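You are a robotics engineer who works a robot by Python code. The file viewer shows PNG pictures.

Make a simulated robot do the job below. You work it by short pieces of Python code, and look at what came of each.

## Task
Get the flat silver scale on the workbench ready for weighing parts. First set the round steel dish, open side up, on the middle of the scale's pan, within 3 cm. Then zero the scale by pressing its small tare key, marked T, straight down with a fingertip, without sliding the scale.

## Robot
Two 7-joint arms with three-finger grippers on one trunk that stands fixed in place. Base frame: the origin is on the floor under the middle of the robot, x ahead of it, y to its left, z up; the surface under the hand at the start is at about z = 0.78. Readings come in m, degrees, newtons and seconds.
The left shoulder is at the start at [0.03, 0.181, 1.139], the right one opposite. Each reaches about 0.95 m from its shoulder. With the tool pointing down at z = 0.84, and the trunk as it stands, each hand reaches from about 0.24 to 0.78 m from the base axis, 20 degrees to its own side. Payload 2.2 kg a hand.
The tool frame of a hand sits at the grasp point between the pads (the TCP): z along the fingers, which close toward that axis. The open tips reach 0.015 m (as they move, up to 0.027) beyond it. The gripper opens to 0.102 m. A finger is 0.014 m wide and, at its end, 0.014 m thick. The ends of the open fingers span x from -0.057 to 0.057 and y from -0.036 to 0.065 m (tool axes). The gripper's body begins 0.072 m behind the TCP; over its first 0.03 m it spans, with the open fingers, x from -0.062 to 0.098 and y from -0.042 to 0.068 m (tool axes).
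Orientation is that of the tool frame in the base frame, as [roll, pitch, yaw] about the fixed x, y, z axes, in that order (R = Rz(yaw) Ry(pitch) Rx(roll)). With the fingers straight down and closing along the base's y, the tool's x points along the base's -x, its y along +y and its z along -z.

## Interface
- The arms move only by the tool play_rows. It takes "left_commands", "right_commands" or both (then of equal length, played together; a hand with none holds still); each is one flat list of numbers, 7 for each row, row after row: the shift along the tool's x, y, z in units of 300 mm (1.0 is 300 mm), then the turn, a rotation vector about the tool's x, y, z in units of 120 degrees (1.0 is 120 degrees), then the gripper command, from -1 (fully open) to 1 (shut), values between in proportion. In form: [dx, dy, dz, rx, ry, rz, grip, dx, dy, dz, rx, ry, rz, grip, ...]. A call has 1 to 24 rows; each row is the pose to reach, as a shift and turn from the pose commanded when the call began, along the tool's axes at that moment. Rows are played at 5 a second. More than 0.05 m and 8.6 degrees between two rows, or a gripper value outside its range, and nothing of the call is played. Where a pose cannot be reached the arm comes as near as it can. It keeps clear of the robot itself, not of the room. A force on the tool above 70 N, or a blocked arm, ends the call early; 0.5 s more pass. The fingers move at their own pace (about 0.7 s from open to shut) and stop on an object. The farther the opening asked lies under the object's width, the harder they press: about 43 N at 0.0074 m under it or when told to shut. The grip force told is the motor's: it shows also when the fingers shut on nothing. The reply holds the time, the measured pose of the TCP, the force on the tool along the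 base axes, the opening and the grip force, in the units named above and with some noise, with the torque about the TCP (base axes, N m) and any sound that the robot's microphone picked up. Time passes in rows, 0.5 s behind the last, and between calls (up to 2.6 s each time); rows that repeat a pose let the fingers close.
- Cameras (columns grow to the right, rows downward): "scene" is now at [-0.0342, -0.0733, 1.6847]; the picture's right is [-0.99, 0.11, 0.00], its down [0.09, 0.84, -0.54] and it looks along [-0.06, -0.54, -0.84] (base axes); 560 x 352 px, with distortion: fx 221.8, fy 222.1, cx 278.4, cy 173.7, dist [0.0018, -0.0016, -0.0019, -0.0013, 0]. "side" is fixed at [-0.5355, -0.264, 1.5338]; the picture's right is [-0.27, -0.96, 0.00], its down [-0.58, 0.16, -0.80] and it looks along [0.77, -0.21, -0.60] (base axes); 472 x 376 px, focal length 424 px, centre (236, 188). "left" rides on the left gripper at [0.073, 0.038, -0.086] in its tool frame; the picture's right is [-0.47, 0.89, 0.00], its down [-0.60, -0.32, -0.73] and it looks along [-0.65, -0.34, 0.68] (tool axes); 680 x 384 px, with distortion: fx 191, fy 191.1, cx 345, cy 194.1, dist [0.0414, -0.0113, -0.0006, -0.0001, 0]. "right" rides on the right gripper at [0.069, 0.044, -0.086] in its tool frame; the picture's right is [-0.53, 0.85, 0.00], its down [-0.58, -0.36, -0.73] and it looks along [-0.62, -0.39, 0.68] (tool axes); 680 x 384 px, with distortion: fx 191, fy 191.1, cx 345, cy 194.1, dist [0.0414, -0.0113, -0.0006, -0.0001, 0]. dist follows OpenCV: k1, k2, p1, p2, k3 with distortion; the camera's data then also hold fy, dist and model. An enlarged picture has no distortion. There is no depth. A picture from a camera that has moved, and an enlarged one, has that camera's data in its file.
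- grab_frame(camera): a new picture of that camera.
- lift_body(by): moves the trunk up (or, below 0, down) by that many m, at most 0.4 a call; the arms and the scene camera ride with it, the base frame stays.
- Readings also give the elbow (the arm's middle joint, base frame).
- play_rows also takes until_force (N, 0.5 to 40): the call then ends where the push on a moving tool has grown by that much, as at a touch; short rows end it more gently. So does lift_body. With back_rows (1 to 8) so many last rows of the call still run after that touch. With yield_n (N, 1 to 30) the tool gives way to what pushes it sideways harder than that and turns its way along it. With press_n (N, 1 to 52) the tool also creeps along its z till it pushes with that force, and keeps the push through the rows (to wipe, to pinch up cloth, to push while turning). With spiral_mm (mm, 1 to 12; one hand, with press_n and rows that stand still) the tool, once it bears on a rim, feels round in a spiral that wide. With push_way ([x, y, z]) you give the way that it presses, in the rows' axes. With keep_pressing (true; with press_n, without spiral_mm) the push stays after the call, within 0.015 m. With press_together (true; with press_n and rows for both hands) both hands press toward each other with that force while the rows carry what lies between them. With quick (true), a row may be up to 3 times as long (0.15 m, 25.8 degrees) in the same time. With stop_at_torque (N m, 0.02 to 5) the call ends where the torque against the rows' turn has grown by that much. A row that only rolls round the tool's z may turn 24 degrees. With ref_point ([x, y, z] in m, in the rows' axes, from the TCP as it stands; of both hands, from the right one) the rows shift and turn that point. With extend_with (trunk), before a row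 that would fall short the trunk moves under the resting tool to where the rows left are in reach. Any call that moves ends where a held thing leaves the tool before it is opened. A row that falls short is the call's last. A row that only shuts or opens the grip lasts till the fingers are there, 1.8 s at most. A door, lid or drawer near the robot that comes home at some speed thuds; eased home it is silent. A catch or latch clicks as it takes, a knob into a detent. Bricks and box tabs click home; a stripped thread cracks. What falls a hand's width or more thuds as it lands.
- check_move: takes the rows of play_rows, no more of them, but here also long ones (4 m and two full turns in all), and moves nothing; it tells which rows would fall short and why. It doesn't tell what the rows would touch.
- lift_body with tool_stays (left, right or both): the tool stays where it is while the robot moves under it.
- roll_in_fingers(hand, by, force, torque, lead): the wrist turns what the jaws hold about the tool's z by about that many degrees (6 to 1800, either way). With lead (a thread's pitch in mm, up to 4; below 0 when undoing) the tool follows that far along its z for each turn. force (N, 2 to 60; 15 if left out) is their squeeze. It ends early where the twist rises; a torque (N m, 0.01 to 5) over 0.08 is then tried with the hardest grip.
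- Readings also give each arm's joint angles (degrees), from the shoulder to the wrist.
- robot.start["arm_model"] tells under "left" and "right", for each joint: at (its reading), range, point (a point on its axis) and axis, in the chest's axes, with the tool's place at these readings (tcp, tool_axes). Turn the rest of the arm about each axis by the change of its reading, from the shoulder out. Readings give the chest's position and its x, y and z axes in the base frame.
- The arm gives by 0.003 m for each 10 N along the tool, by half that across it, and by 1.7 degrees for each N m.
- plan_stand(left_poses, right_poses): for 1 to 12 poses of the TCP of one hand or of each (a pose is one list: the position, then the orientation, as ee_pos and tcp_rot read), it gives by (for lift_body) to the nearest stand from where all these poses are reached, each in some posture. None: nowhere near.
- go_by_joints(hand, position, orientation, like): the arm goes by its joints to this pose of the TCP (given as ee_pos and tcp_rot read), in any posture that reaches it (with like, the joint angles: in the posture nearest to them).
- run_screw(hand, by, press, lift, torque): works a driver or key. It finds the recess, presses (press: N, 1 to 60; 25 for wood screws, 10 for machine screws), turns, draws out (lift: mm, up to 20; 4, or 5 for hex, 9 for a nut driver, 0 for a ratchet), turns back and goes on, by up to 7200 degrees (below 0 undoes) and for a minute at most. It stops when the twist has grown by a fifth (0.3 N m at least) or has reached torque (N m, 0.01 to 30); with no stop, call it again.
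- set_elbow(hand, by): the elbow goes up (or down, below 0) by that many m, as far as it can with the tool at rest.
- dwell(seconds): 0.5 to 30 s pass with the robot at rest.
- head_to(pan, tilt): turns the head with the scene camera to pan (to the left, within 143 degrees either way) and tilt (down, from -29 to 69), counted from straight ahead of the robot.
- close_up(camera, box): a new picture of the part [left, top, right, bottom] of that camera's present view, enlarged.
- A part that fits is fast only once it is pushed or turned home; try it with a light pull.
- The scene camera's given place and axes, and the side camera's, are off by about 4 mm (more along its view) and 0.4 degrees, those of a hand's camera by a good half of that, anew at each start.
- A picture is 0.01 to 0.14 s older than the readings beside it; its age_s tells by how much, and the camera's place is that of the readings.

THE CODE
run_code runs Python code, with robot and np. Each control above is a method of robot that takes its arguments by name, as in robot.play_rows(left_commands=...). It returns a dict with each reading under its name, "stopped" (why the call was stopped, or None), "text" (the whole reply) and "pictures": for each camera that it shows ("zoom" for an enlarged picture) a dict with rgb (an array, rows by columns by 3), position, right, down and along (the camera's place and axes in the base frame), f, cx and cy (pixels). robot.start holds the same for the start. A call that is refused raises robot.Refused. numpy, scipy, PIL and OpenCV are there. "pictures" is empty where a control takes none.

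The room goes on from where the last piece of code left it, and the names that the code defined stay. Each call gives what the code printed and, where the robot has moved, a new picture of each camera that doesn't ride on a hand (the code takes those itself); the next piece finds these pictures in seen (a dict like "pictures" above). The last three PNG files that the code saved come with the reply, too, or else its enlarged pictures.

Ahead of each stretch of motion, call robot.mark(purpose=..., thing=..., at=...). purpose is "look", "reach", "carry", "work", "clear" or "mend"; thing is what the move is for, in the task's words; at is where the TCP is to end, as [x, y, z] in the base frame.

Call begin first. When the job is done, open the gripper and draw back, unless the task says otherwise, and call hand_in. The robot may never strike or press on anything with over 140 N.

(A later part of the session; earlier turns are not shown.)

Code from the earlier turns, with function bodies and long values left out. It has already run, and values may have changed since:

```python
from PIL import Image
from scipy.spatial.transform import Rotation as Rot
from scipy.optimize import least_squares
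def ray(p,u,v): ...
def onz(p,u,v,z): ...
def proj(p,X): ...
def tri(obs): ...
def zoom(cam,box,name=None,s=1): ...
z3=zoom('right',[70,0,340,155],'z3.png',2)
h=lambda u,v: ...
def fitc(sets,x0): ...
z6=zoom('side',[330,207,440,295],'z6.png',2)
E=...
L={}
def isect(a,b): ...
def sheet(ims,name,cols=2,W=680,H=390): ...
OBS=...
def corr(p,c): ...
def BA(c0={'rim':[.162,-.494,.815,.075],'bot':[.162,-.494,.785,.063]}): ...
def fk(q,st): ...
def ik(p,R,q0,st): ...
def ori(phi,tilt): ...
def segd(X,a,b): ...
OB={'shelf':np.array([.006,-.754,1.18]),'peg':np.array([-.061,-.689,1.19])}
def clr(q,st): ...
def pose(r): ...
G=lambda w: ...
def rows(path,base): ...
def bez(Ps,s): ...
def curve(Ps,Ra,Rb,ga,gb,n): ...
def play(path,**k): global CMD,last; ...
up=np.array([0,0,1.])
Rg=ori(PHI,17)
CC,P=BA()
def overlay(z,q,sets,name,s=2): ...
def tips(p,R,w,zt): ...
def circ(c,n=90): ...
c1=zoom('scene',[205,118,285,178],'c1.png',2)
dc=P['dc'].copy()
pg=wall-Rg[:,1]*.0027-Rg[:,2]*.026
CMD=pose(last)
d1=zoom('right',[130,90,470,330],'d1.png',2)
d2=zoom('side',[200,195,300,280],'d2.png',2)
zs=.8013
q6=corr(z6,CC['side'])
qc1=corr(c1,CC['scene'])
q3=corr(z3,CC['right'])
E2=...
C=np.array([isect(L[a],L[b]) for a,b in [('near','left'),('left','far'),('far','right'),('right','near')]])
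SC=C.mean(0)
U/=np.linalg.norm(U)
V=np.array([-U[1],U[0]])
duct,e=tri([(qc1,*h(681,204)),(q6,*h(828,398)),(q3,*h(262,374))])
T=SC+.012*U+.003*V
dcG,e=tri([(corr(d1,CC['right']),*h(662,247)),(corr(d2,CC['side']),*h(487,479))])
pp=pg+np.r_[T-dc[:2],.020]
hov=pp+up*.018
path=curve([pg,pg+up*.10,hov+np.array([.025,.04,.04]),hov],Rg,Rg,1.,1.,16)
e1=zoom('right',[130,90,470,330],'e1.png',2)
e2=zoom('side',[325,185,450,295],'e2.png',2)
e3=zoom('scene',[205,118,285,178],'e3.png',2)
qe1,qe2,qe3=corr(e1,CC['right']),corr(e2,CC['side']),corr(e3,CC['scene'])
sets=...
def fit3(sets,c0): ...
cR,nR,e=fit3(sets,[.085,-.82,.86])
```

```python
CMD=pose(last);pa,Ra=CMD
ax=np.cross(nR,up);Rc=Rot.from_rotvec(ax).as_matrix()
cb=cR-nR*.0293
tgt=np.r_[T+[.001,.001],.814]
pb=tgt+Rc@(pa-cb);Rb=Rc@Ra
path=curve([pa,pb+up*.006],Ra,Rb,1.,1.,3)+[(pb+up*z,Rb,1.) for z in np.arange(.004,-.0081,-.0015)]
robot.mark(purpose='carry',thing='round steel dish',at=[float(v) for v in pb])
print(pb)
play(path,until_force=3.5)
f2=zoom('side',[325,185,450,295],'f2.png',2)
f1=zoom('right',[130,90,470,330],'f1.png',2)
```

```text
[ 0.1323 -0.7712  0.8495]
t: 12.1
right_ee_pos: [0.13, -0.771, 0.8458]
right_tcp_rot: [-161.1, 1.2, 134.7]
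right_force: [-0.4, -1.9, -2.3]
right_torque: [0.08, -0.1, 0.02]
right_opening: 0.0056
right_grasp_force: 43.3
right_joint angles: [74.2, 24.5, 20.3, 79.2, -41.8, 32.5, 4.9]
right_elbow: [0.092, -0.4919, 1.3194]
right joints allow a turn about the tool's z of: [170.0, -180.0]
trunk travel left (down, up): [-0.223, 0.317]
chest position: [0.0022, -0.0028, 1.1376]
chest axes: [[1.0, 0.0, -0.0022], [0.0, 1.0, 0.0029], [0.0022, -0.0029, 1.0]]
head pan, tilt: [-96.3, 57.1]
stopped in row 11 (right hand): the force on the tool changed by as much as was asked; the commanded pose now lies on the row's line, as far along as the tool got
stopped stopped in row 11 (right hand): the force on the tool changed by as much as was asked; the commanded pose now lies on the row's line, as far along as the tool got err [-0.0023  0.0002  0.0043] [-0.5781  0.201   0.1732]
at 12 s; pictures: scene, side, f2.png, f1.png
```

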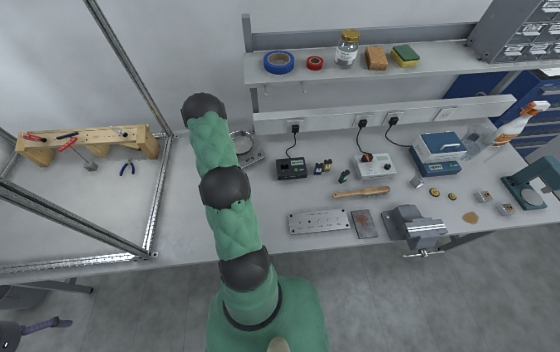

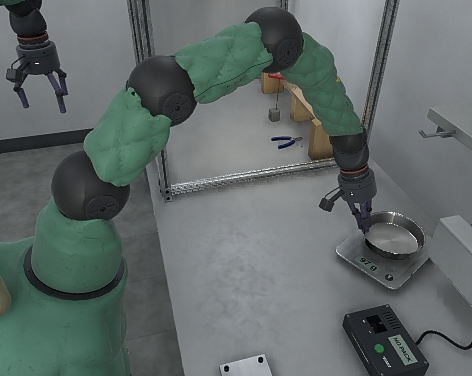

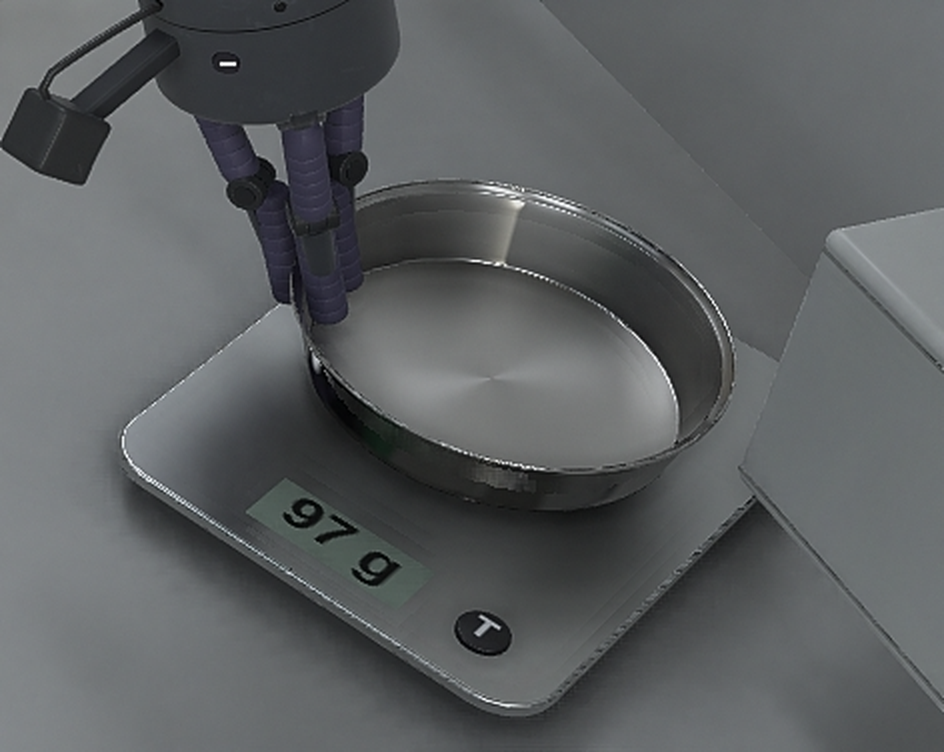

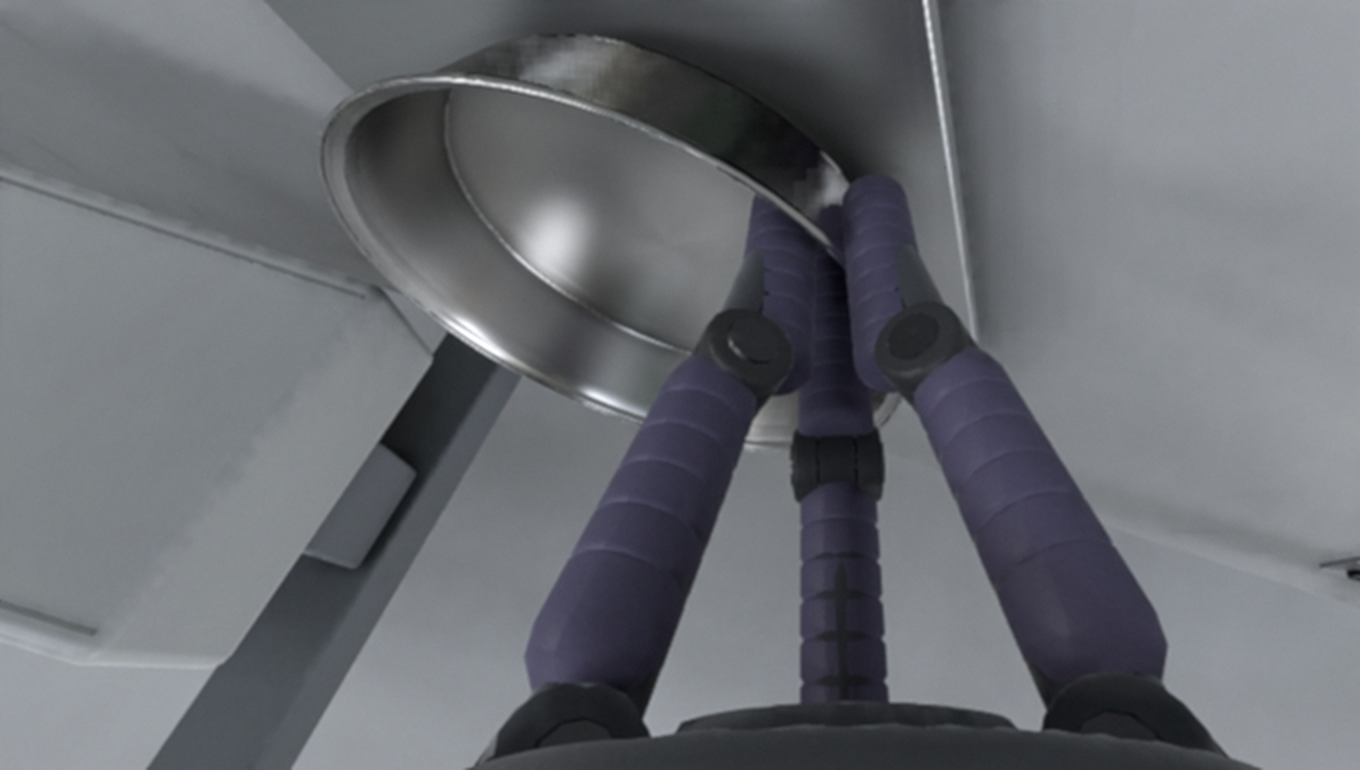

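```python
g1=zoom('side',[394,95,472,157],'g1.png',2)
g2=zoom('scene',[235,62,305,112],'g2.png',2)
pr=robot.grab_frame(camera='right')['pictures']['right'];Image.fromarray(pr['rgb']).resize((1360,768),Image.LANCZOS).save('g3.png')
key=P['key'].copy()
for w in (0.002,.026):
  for phi in (45,55):
    for tilt in (10,15,19,23):
        R=ori(phi,tilt);out=[]
        for hz in (.045,.02,0):
            p=key+up*hz-R@np.array([0,w/2+.007+.0035,.026])
            q,e=ik(p,R,np.array(last['right_joint angles']),last);out.append([float(v) for v in clr(q,last).values()])
        print(w,phi,tilt,q.round(),out)
```

```text
0.002 45 10 [ 92.  27.  18.  79. -13.  30. -36.] [[0.063, 0.078], [0.076, 0.082], [0.086, 0.086]]
0.002 45 15 [ 90.  26.  18.  83. -25.  25. -23.] [[0.077, 0.094], [0.09, 0.098], [0.098, 0.101]]
0.002 45 19 [ 89.  24.  20.  84. -38.  23. -10.] [[0.091, 0.106], [0.103, 0.11], [0.111, 0.113]]
0.002 45 23 [ 88.  21.  25.  83. -52.  23.   4.] [[0.106, 0.12], [0.117, 0.124], [0.124, 0.127]]
0.002 55 10 [ 92.  26.  18.  80. -10.  28. -49.] [[0.065, 0.075], [0.078, 0.08], [0.087, 0.084]]
0.002 55 15 [ 91.  25.  17.  85. -22.  22. -36.] [[0.08, 0.089], [0.092, 0.093], [0.101, 0.097]]
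0.002 55 19 [ 90.  24.  18.  87. -37.  18. -21.] [[0.094, 0.101], [0.105, 0.105], [0.113, 0.109]]
0.002 55 23 [ 89.  20.  25.  85. -54.  17.  -4.] [[0.109, 0.113], [0.12, 0.118], [0.127, 0.122]]
0.026 45 10 [ 93.  28.  17.  77. -11.  31. -38.] [[0.056, 0.07], [0.069, 0.074], [0.079, 0.078]]
0.026 45 15 [ 91.  26.  17.  81. -23.  26. -26.] [[0.069, 0.085], [0.081, 0.089], [0.091, 0.093]]
0.026 45 19 [ 90.  25.  19.  83. -35.  24. -13.] [[0.082, 0.098], [0.094, 0.102], [0.102, 0.105]]
0.026 45 23 [ 88.  22.  23.  83. -49.  23.   1.] [[0.096, 0.111], [0.107, 0.115], [0.115, 0.118]]
0.026 55 10 [ 93.  28.  17.  78.  -9.  29. -50.] [[0.057, 0.068], [0.071, 0.072], [0.081, 0.077]]
0.026 55 15 [ 92.  26.  17.  83. -20.  23. -39.] [[0.071, 0.081], [0.084, 0.086], [0.093, 0.09]]
0.026 55 19 [ 91.  25.  17.  86. -33.  19. -25.] [[0.084, 0.093], [0.096, 0.097], [0.104, 0.101]]
0.026 55 23 [ 90.  22.  23.  85. -50.  17.  -8.] [[0.099, 0.105], [0.11, 0.11], [0.118, 0.113]]
at 12 s; pictures: g1.png, g2.png, g3.png
```

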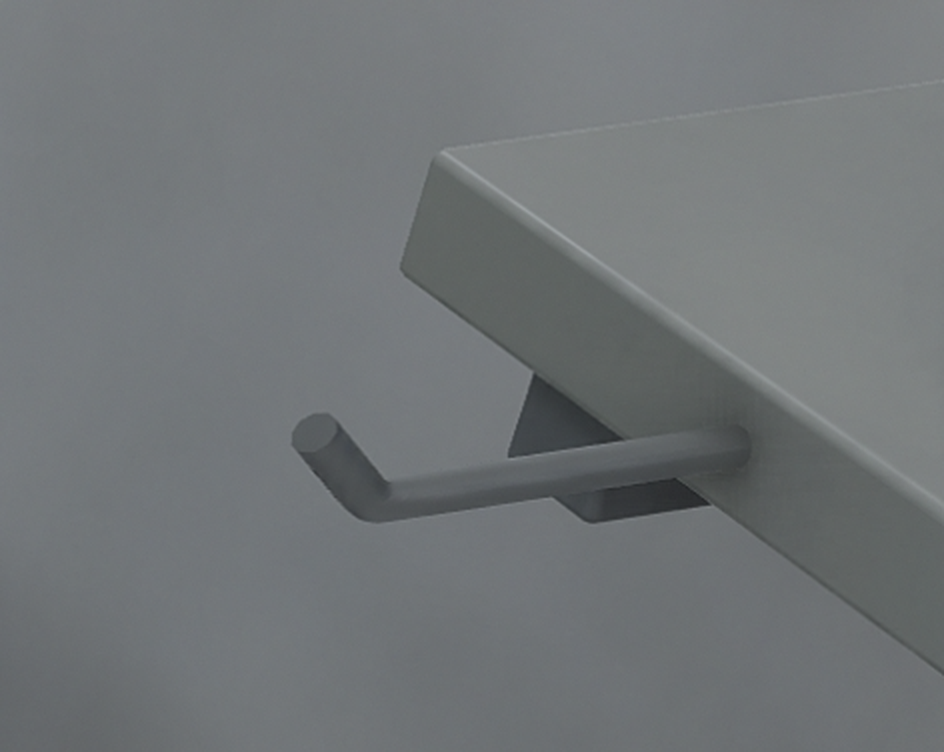

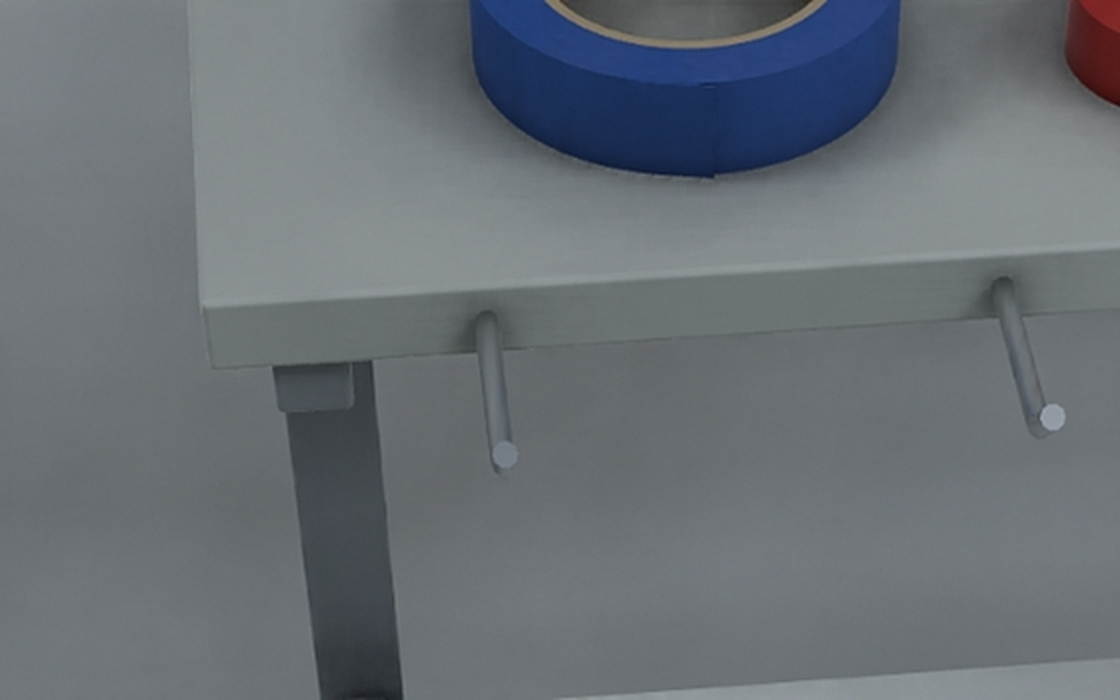

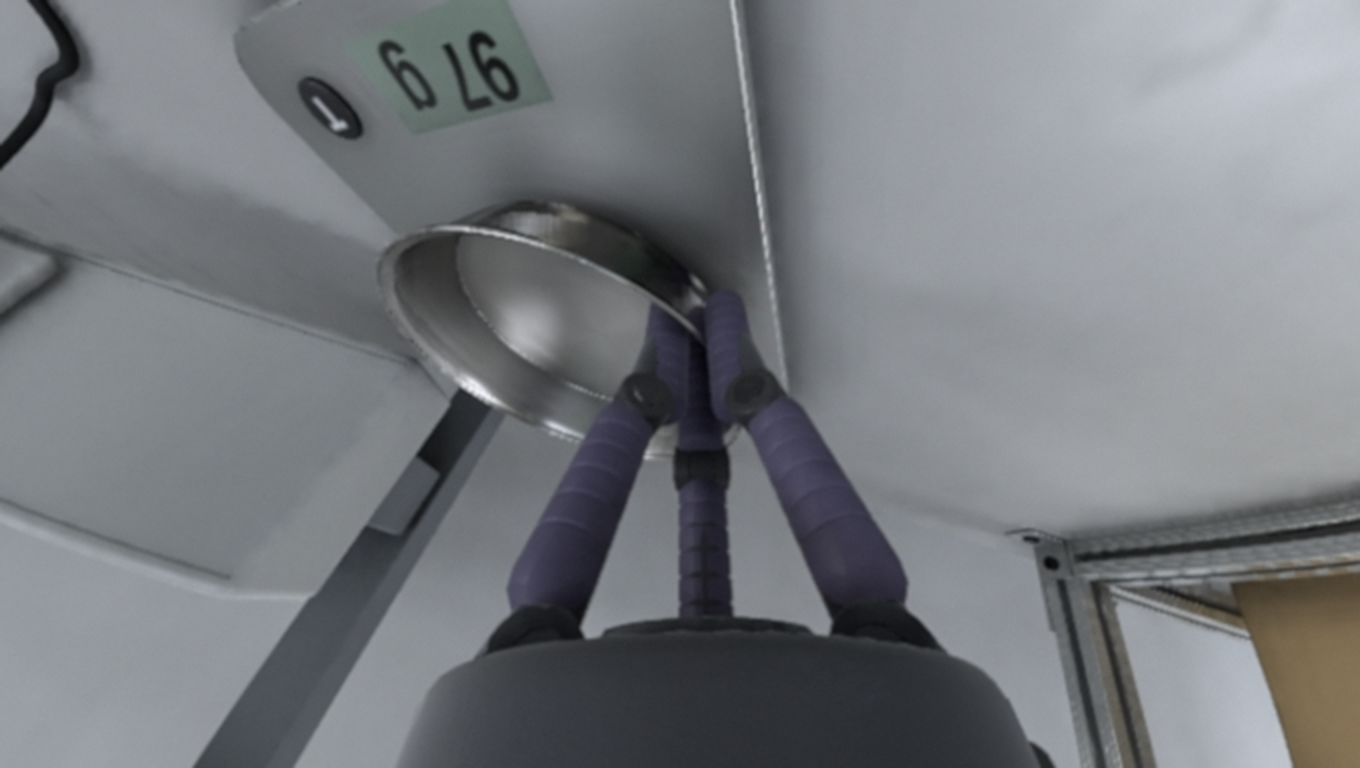

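```python
qg1,qg2=corr(g1,CC['side']),corr(g2,CC['scene'])
for n,a,b in [('shelf',(401,270),(212,369)),('bracket',(508,460),(280,411)),('peg',(365,520),(500,472))]:
    OB[n],e=tri([(qg1,*h(*a)),(qg2,*h(*b))]);print(n,OB[n],e)
g4=zoom('right',[135,0,285,85],'g4.png',2)
CMD=pose(last);pa,Ra=CMD
W=.028
Rk=ori(45,19)
tipA=np.array([0,.026/2+.007+.0035,.026])
hk=key+up*.02-Rk@tipA
out=pa-Ra[:,2]*.045
pathA=[(pa,Ra,G(W))]+curve([pa,out],Ra,Ra,G(W),G(W),4)
pathB=curve([out,out+np.array([-.02,.045,.012]),hk+np.array([.02,.035,.04]),hk],Ra,Rk,G(W),G(W),9)
rimS=circ([.083,-.822,.8405,.075],180)
def fingerclear(p,R,w):
    r=w/2+.007;m=9
    for a in np.radians([90,-30,210]):
        for z in np.linspace(-.03,.024,15):
            m=min(m,np.linalg.norm(rimS-(p+R@[r*np.cos(a),r*np.sin(a),z]),axis=1).min()-.007)
    return round(m,4)
q=np.array(last['right_joint angles'])
for p,R,g in pathA+pathB:
    q,e=ik(p,R,q,last);print(p,fingerclear(p,R,.026),[float(v) for v in clr(q,last).values()])
print(robot.check_move(right_commands=rows(pathA+pathB,CMD))['text'])
```

```text
shelf [ 0.0103 -0.7527  1.1924] [np.float64(0.00012473021496668945), np.float64(0.00012473021496690174)]
bracket [-0.0046 -0.7679  1.1676] [np.float64(0.00017240472197039704), np.float64(0.00017240472197064855)]
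peg [-0.0577 -0.6981  1.1983] [np.float64(0.0003283670445140343), np.float64(0.0003283670445142419)]
[ 0.13   -0.771   0.8458] 0.006 [0.179, 0.213, 0.196]
[ 0.1315 -0.7693  0.8525] 0.006 [0.18, 0.215, 0.197]
[ 0.1349 -0.7656  0.8671] 0.006 [0.182, 0.218, 0.2]
[ 0.1382 -0.7618  0.8817] 0.0145 [0.185, 0.222, 0.203]
[ 0.1397 -0.7601  0.8884] 0.0204 [0.186, 0.224, 0.204]
[ 0.1366 -0.7547  0.8898] 0.0226 [0.186, 0.223, 0.204]
[ 0.1237 -0.7437  0.8927] 0.0258 [0.182, 0.217, 0.199]
[ 0.0999 -0.7363  0.8941] 0.0255 [0.168, 0.201, 0.184]
[ 0.0702 -0.7353  0.8926] 0.023 [0.149, 0.179, 0.162]
[ 0.0397 -0.7398  0.8879] 0.0212 [0.13, 0.154, 0.14]
[ 0.0124 -0.7485  0.88  ] 0.016 [0.114, 0.131, 0.121]
[-0.0077 -0.7592  0.8697] 0.0184 [0.104, 0.115, 0.108]
[-0.0182 -0.7687  0.8597] 0.0228 [0.099, 0.107, 0.102]
[-0.0208 -0.7726  0.8553] 0.0235 [0.098, 0.104, 0.101]
every row is in reach
at 12 s; pictures: scene, side, g4.png
```

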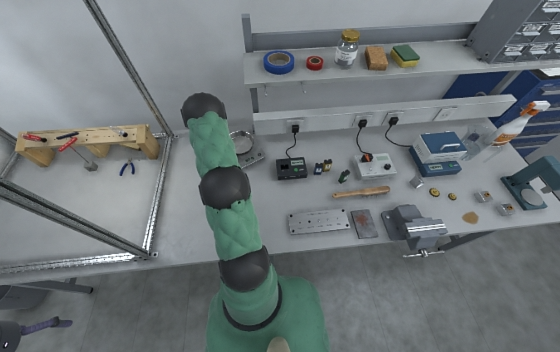

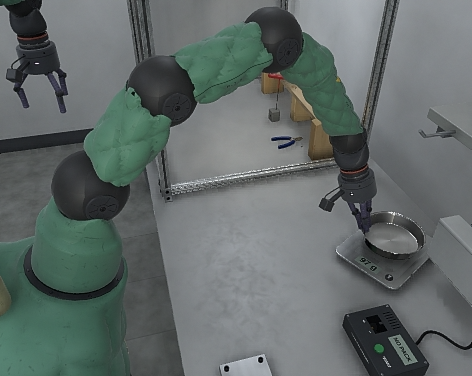

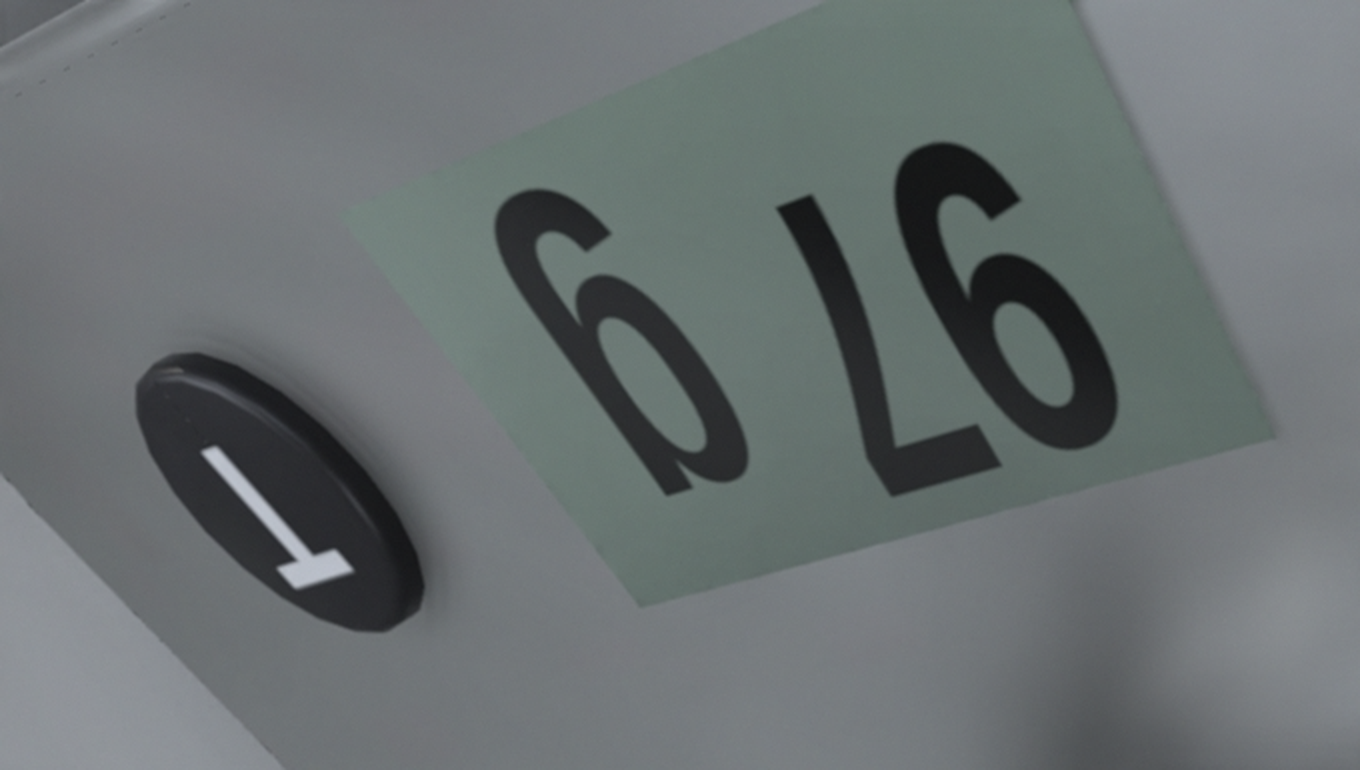

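```python
OBS['key'].append(('right',g4,*h(270,513)))
OBS['d1'].append(('right',g4,*h(337,212)));OBS['d2'].append(('right',g4,*h(641,608)));OBS['d3'].append(('right',g4,*h(1276,437)))
CC,P=BA()
key=P['key'].copy();hk=key+up*.02-Rk@tipA
robot.mark(purpose='clear',thing='round steel dish',at=[float(v) for v in out])
play(pathA)
if last['stopped'] is None and last['right_opening']>.02:
    CMD=pose(last)
    pathB=curve([CMD[0],out+np.array([-.02,.045,.012]),hk+np.array([.02,.035,.04]),hk],CMD[1],Rk,G(W),G(W),9)
    robot.mark(purpose='reach',thing='tare key',at=[float(v) for v in hk])
    play(pathB)
print(clr(last['right_joint angles'],last))
k1=zoom('right',[290,95,430,200],'k1.png',2)
k2=zoom('side',[335,200,445,295],'k2.png',2)
pr=robot.grab_frame(camera='right')['pictures']['right'];Image.fromarray(pr['rgb']).resize((1360,768),Image.LANCZOS).save('k3.png')
```

```text
cost 19.170801181615975 231
right [-0.0022 -0.0006  0.0005  0.0042 -0.0005 -0.0011]
side [-0.0013  0.0004 -0.0023  0.0023 -0.0008 -0.0052]
left [-0.0007  0.0009  0.0002 -0.0009 -0.0009 -0.0013]
scene [-0.0004  0.0002 -0.0017  0.0002 -0.0021 -0.0022]
b1 [ 0.4214 -0.3266  0.7862] [0.0008 0.0007 0.0015]
b2 [ 0.4336 -0.3265  0.7988] [0.0011 0.0007 0.0017]
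c1 [ 0.4109 -0.3162  0.7836] [0.0008 0.0007 0.0015]
c2 [ 0.4111 -0.3373  0.7832] [0.0008 0.0007 0.0015]
b3 [ 0.4236 -0.9435  0.7882] [0.0013 0.0015 0.0019]
c3 [ 0.4128 -0.9322  0.7861] [0.0013 0.0014 0.0019]
key [-0.0122 -0.7636  0.8037] [0.0011 0.0006 0.0012]
d1 [ 0.0046 -0.7417  0.8016] [0.001  0.0006 0.0012]
d2 [ 0.0155 -0.7627  0.802 ] [0.001  0.0006 0.0013]
d3 [ 0.0687 -0.7352  0.802 ] [0.0009 0.0006 0.0013]
d4 [ 0.0576 -0.7144  0.8016] [0.001  0.0007 0.0013]
dc [ 0.1588 -0.494   0.7937] [0.0007 0.0006 0.0012]
rim [ 0.1592 -0.4938  0.8234  0.0744] [0.0007 0.0005 0.0011 0.0002]
bot [ 0.1589 -0.494   0.7942  0.0631] [0.0008 0.0006 0.0012 0.0003]
t: 14.8
right_ee_pos: [0.1399, -0.7585, 0.8918]
right_tcp_rot: [-161.1, 1.1, 134.7]
right_force: [-0.8, -0.2, -0.1]
right_torque: [0.0, -0.01, 0.02]
right_opening: 0.0258
right_grasp_force: 0.1
right_joint angles: [72.5, 18.9, 19.8, 83.1, -40.1, 35.3, 4.0]
right_elbow: [0.0938, -0.4683, 1.3526]
right joints allow a turn about the tool's z of: [170.0, -170.0]
trunk travel left (down, up): [-0.223, 0.317]
chest position: [0.0021, -0.0023, 1.1377]
chest axes: [[1.0, 0.0, -0.0021], [0.0, 1.0, 0.0024], [0.0021, -0.0024, 1.0]]
head pan, tilt: [-96.3, 57.1]
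stopped None err [0.0002 0.0016 0.0034] [ 0.0711  0.0703 -0.    ]
t: 17.1
right_ee_pos: [-0.0224, -0.7741, 0.8544]
right_tcp_rot: [-161.1, -0.1, 135.3]
right_force: [0.1, -0.1, 0.1]
right_torque: [0.01, 0.0, 0.0]
right_opening: 0.0258
right_grasp_force: 0.1
right_joint angles: [90.2, 22.2, 18.7, 84.0, -32.5, 24.7, -17.0]
right_elbow: [0.0314, -0.4893, 1.3323]
right joints allow a turn about the tool's z of: [190.0, -160.0]
trunk travel left (down, up): [-0.223, 0.317]
chest position: [0.0017, -0.0025, 1.1377]
chest axes: [[1.0, 0.0, -0.0017], [0.0, 1.0, 0.0026], [0.0017, -0.0026, 1.0]]
head pan, tilt: [-96.3, 57.1]
stopped None err [-0.0004 -0.0008 -0.0016] [0.1414 0.0004 0.2999]
{'shelf': np.float64(0.097), 'peg': np.float64(0.101), 'bracket': np.float64(0.099)}
at 17 s; pictures: scene, side, k1.png, k2.png, k3.png
```

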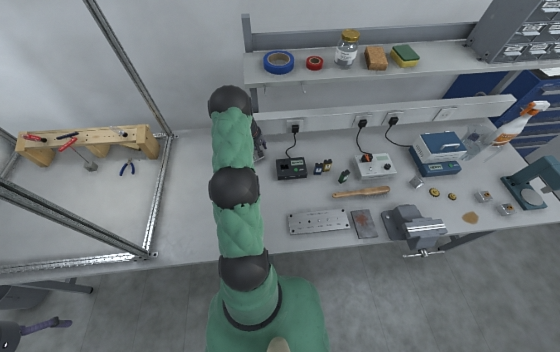

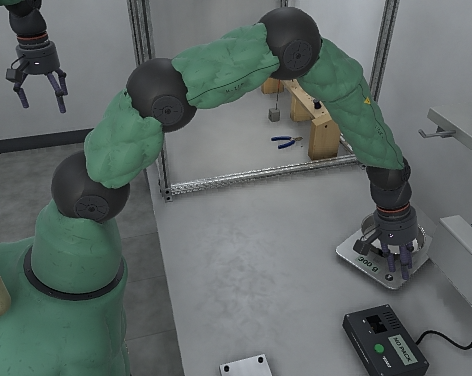

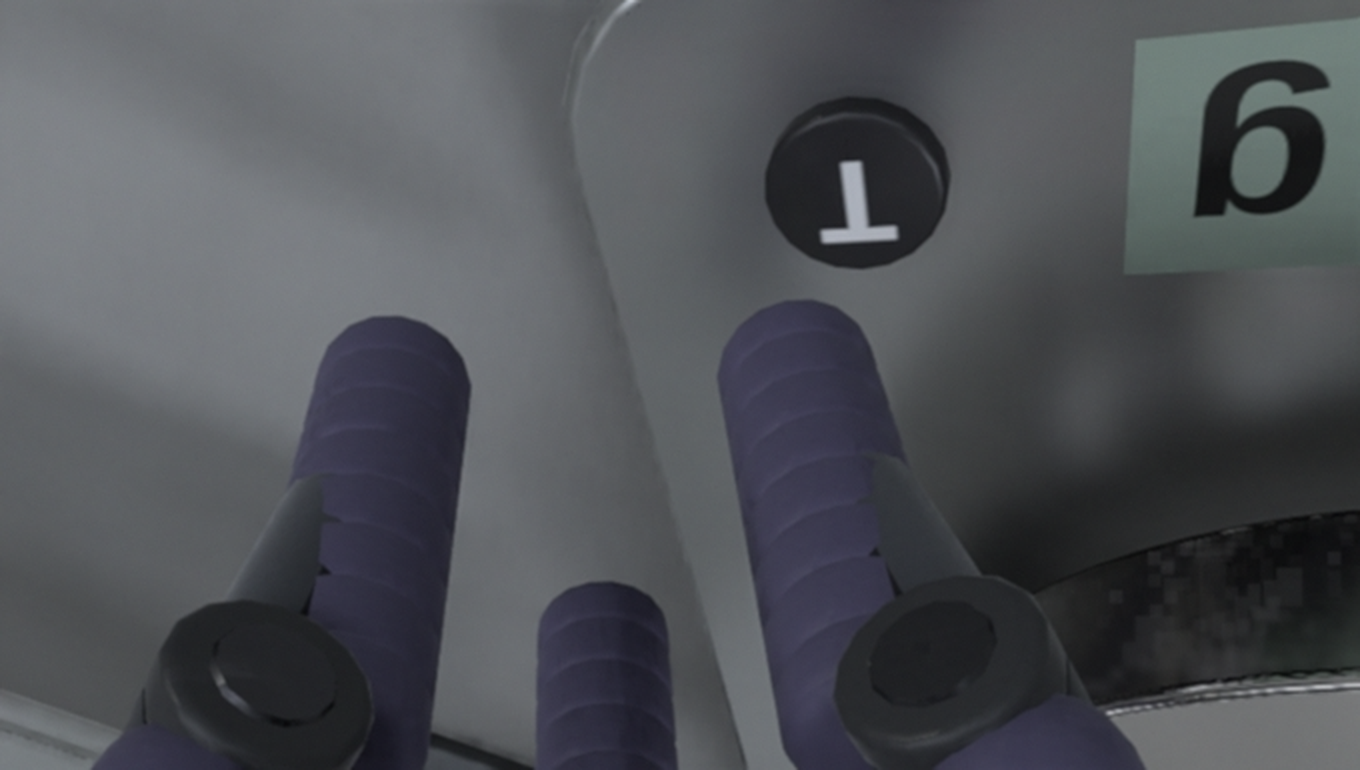

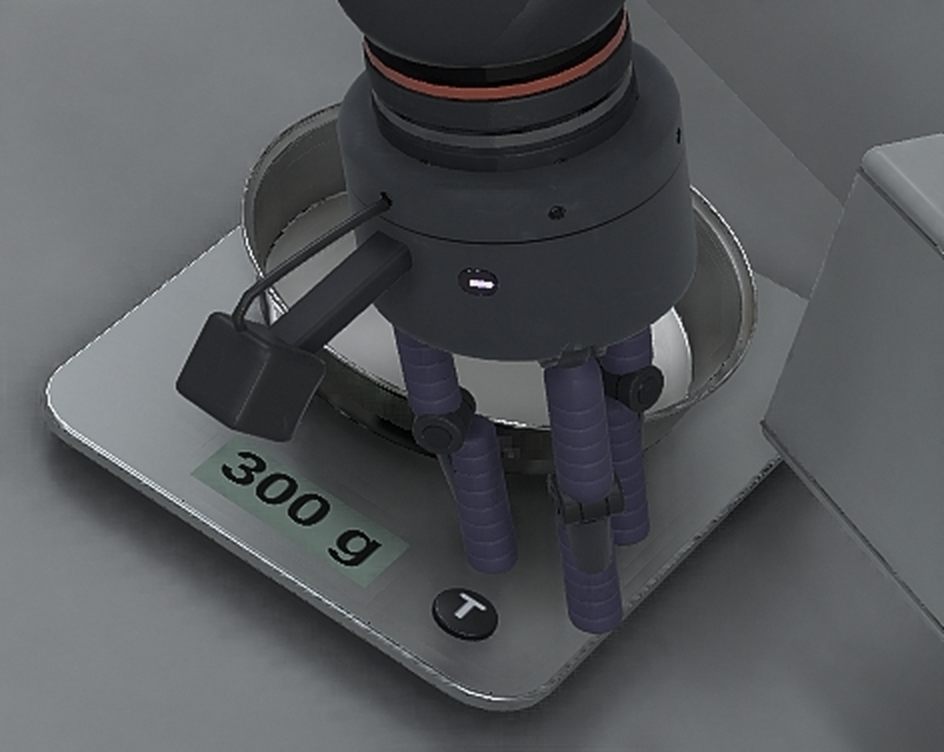

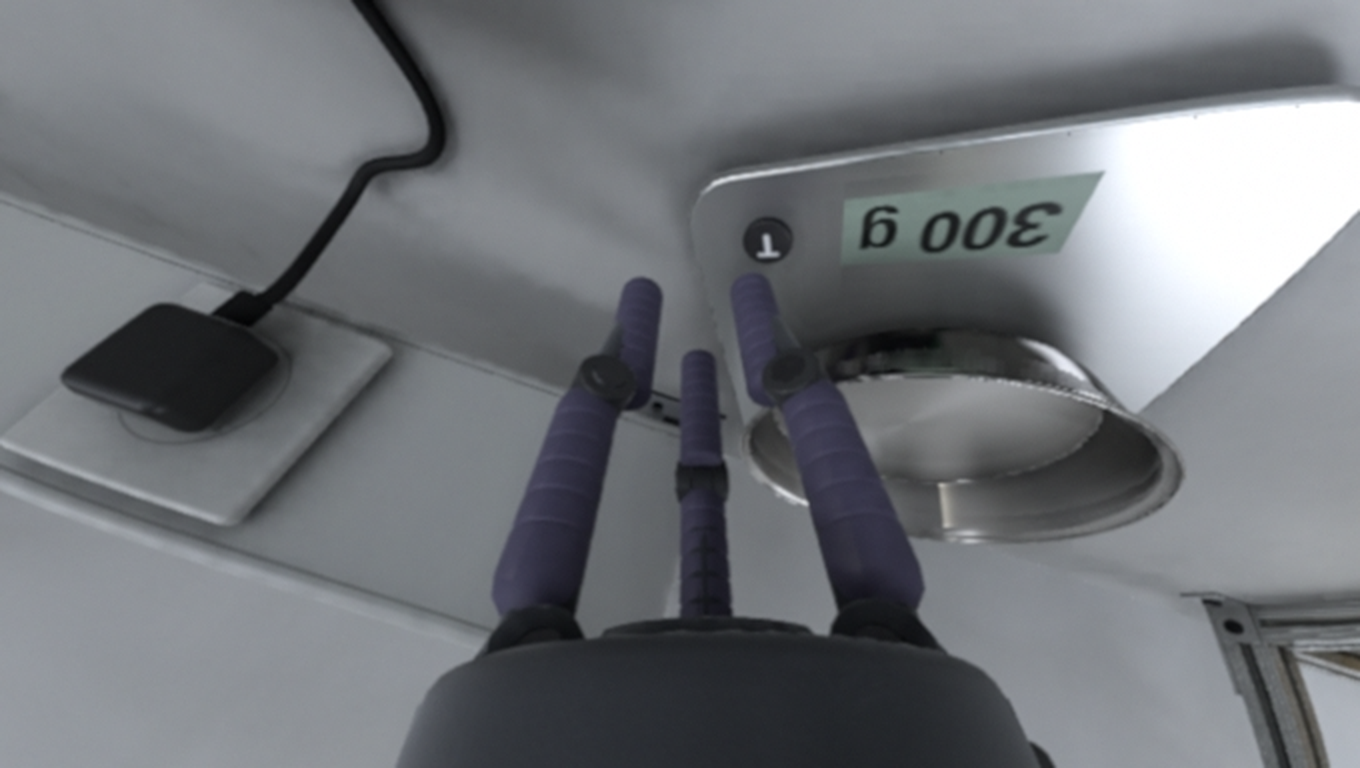

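```python
qk1,qk2,qk3=corr(k1,CC['right']),corr(k2,CC['side']),corr(pr,CC['right'])
K,e=tri([(qk1,*h(855,191)),(qk2,*h(466,611))]);print('key',K,e)
F,e=tri([(qk1,*h(796,368)),(qk2,*h(492,561))]);print('tip',F,e)
pa,Ra=pose(last);print('tip tool',Ra.T@(F-pa),'low',F+Ra[:,1]*.0035-K)
sets=[(qk2,[(330,105),(270,146),(241,210),(262,275),(700,188),(740,240),(758,310),(735,372),(680,410),(520,427)]),(qk3,[(1184,468),(1160,510),(1080,536),(980,544),(742,447),(770,490)])]
cR,nR,e=fit3(sets,[.085,-.82,.84]);print(cR,nR,e,'off centre',cR[:2]-SC,np.linalg.norm(cR[:2]-SC))
```

```text
key [-0.0136 -0.7618  0.8052] [np.float64(0.0006172037561331994), np.float64(0.0006172037561332243)]
tip [-0.0139 -0.7651  0.8258] [np.float64(8.128401960501376e-05), np.float64(8.128401960495224e-05)]
tip tool [0.0002 0.021  0.023 ] low [ 0.002  -0.001   0.0195]
[ 0.0853 -0.8244  0.8398] [0.01   0.0194 0.9998] 0.0008471447809454423 off centre [ 0.0095 -0.0111] 0.014649592991282465
at 17 s; pictures: none, as the robot has not moved
```

```python
CMD=pose(last);pa,Ra=CMD
dxy=np.array([-.0008,.001,0])
zsq=[-.004,-.009,-.0135,-.016]+list(np.arange(-.0172,-.0271,-.0012))
path=[(pa+dxy+up*z,Ra,G(W)) for z in zsq]+[(pa+dxy+up*z,Ra,G(W)) for z in (.0,.002)]
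robot.mark(purpose='work',thing='tare key',at=[float(v) for v in pa+dxy-up*.021])
play(path,until_force=5,back_rows=2)
m2=zoom('side',[335,200,445,295],'m2.png',2)
pr=robot.grab_frame(camera='right')['pictures']['right'];Image.fromarray(pr['rgb']).resize((1360,768),Image.LANCZOS).save('m3.png')
```

```text
t: 21.2
right_ee_pos: [-0.0226, -0.7712, 0.8611]
right_tcp_rot: [-161.1, -0.1, 135.3]
right_force: [0.2, -0.3, 0.7]
right_torque: [0.01, 0.0, -0.01]
right_opening: 0.0258
right_grasp_force: 0.1
right_joint angles: [90.2, 21.1, 18.7, 84.7, -32.1, 25.0, -17.5]
right_elbow: [0.0301, -0.486, 1.3402]
right joints allow a turn about the tool's z of: [190.0, -150.0]
a touch in row 13; it went on from row 14
trunk travel left (down, up): [-0.223, 0.317]
chest position: [0.0017, -0.0027, 1.1377]
chest axes: [[1.0, 0.0, -0.0018], [0.0, 1.0, 0.0028], [0.0018, -0.0028, 1.0]]
head pan, tilt: [-96.3, 57.1]
heard: click
stopped None err [0.0006 0.0019 0.0047] [0. 0. 0.]
at 21 s; pictures: scene, side, m2.png, m3.png
```

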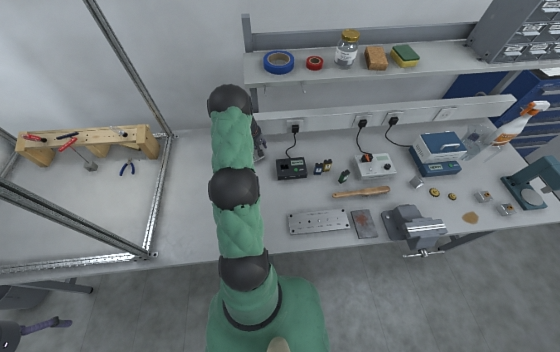

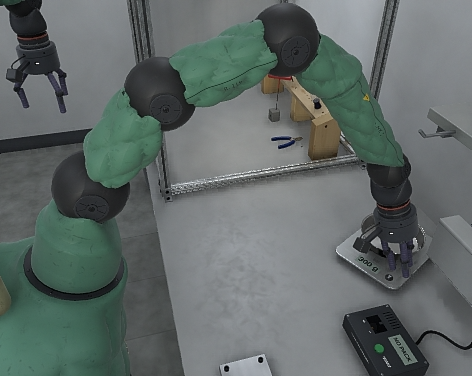

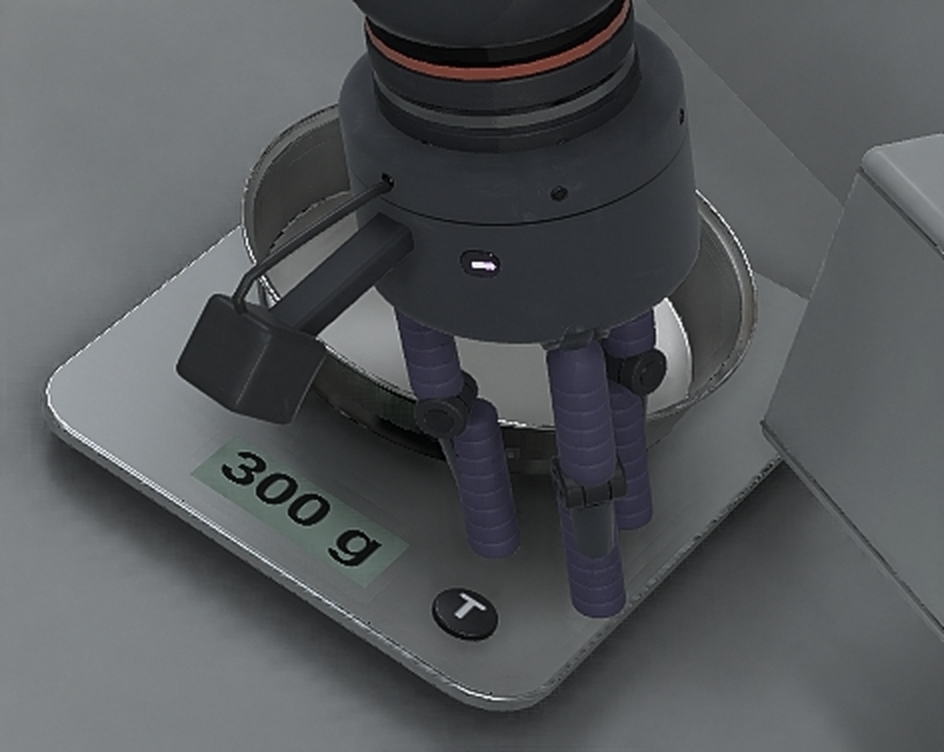

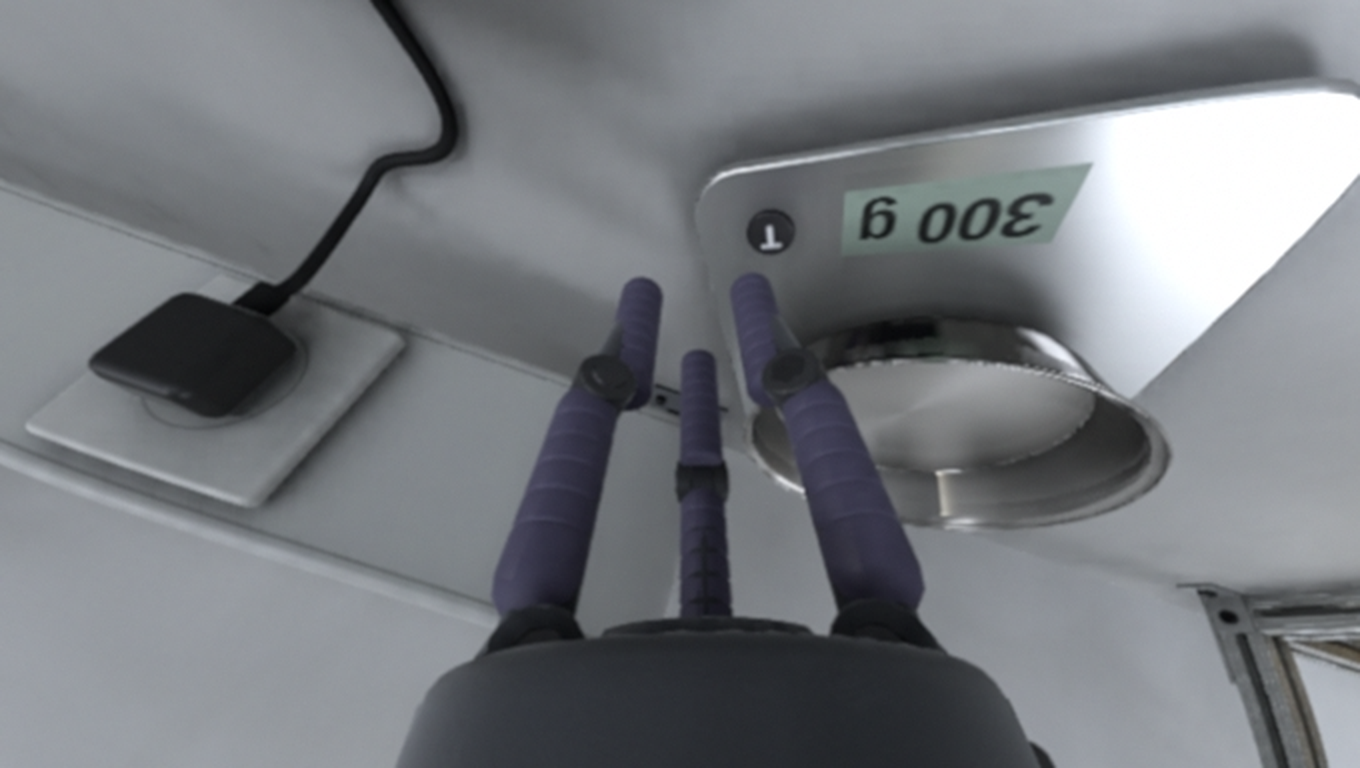

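```python
last=robot.dwell(seconds=1.5);print([l for l in last['text'].split('\n') if l.startswith(('t:','heard','right_ee','right_mean'))])
m2=zoom('side',[335,200,445,295],'m2.png',2)
```

```text
['t: 22.7', 'right_ee_pos: [-0.0225, -0.7709, 0.8612]', 'right_mean force: [-0.2, 0.0, -0.21]']
at 23 s; pictures: scene, side, m2.png
```

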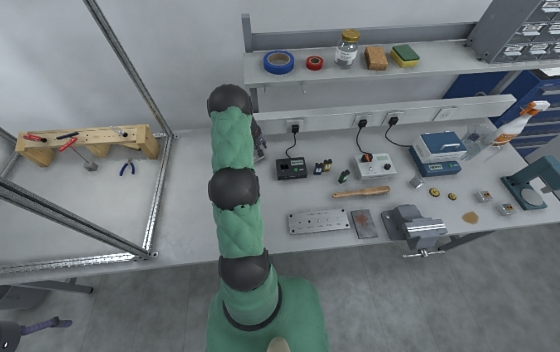

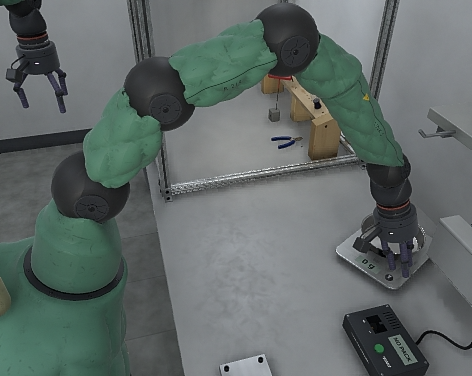

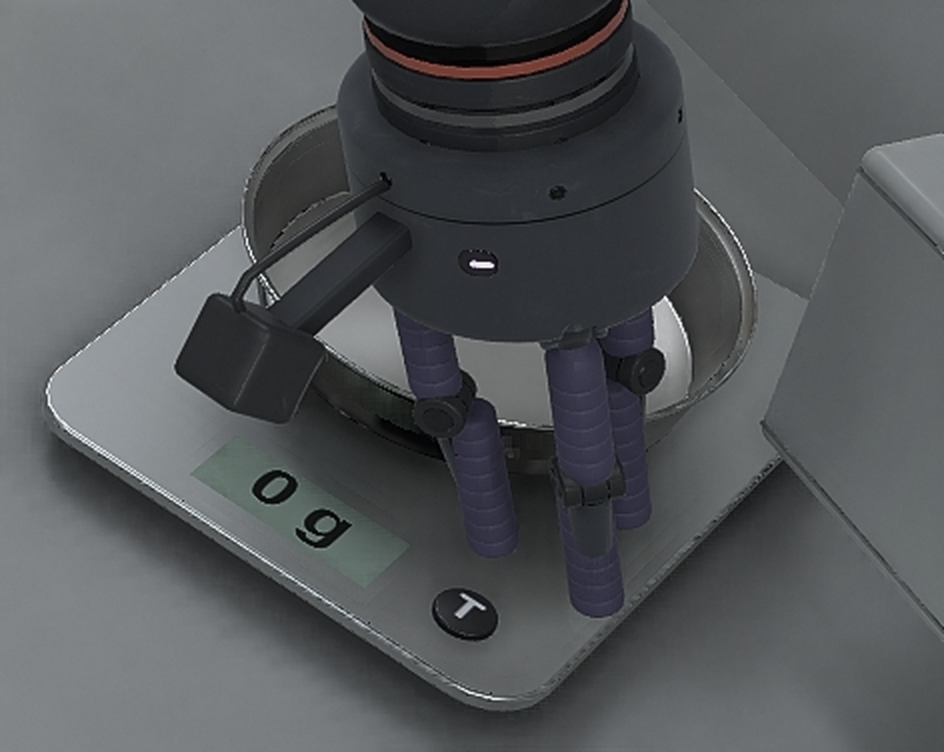

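```python
CMD=pose(last);pa,Ra=CMD
end=np.array([.09,-.60,.97])
path=curve([pa,pa+np.array([.02,.07,.03]),end],Ra,Ra,G(W),G(W),10)
ws=[.028]*4+[.05,.075,.102,.102,.102,.102]
path=[(p,R,G(w)) for (p,R,g),w in zip(path,ws)]
q=np.array(last['right_joint angles']);ok=True
for (p,R,g),w in zip(path,ws):
    q,e=ik(p,R,q,last);c=min(clr(q,last).values());f=fingerclear(p,R,w);print(p,f,c,q.round());ok&=c>.09 and f>.015
txt=robot.check_move(right_commands=rows(path,CMD))['text'];print(txt)
if ok and 'every row' in txt:
    robot.mark(purpose='clear',thing='scale',at=[float(v) for v in end])
    play(path)
    n1=zoom('side',[330,207,440,295],'n1.png',2);n2=zoom('scene',[205,118,285,178],'n2.png',2);n3=zoom('right',[190,120,400,260],'n3.png',2)
```

```text
[-0.0207 -0.7651  0.8637] 0.0262 0.099 [ 90.  20.  19.  85. -33.  25. -16.]
[-0.0152 -0.7499  0.8709] 0.0281 0.107 [ 89.  17.  21.  88. -35.  24. -13.]
[-0.0052 -0.7286  0.8822] 0.0355 0.12 [ 88.  13.  23.  92. -38.  24.  -9.]
[ 0.0087 -0.704   0.8966] 0.05 0.137 [ 86.   8.  25.  96. -41.  24.  -5.]
[ 0.0256 -0.6786  0.9129] 0.0641 0.157 [ 83.   3.  26. 100. -44.  25.  -0.]
[ 0.0437 -0.6544  0.9295] 0.0815 0.18 [ 80.  -2.  27. 104. -45.  26.   4.]
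[ 0.0611 -0.6329  0.945 ] 0.0991 0.203 [ 77.  -6.  28. 107. -46.  28.   7.]
[ 0.0759 -0.6157  0.9579] 0.119 0.224 [ 74.  -9.  28. 110. -47.  31.  10.]
[ 0.0862 -0.6042  0.9667] 0.1331 0.239 [ 72. -11.  28. 111. -47.  32.  11.]
[ 0.09 -0.6   0.97] 0.1385 0.244 [ 71. -12.  28. 112. -47.  33.  12.]
every row is in reach
t: 25.2
right_ee_pos: [0.0903, -0.6025, 0.9711]
right_tcp_rot: [-160.6, -0.2, 135.2]
right_force: [0.0, 0.7, 0.0]
right_torque: [0.02, -0.03, 0.0]
right_opening: 0.1
right_grasp_force: 0.1
right_joint angles: [71.2, -12.7, 28.7, 111.5, -46.9, 32.9, 12.0]
right_elbow: [0.0448, -0.3452, 1.4551]
right joints allow a turn about the tool's z of: [170.0, -190.0]
trunk travel left (down, up): [-0.223, 0.317]
chest position: [0.0018, -0.0018, 1.1375]
chest axes: [[1.0, 0.0, -0.002], [0.0, 1.0, 0.0019], [0.002, -0.0019, 1.0]]
head pan, tilt: [-96.3, 57.1]
stopped None err [ 0.0003 -0.0025  0.0011] [-0.2847  0.423  -0.0987]
at 25 s; pictures: scene, side, n1.png, n2.png, n3.png
```

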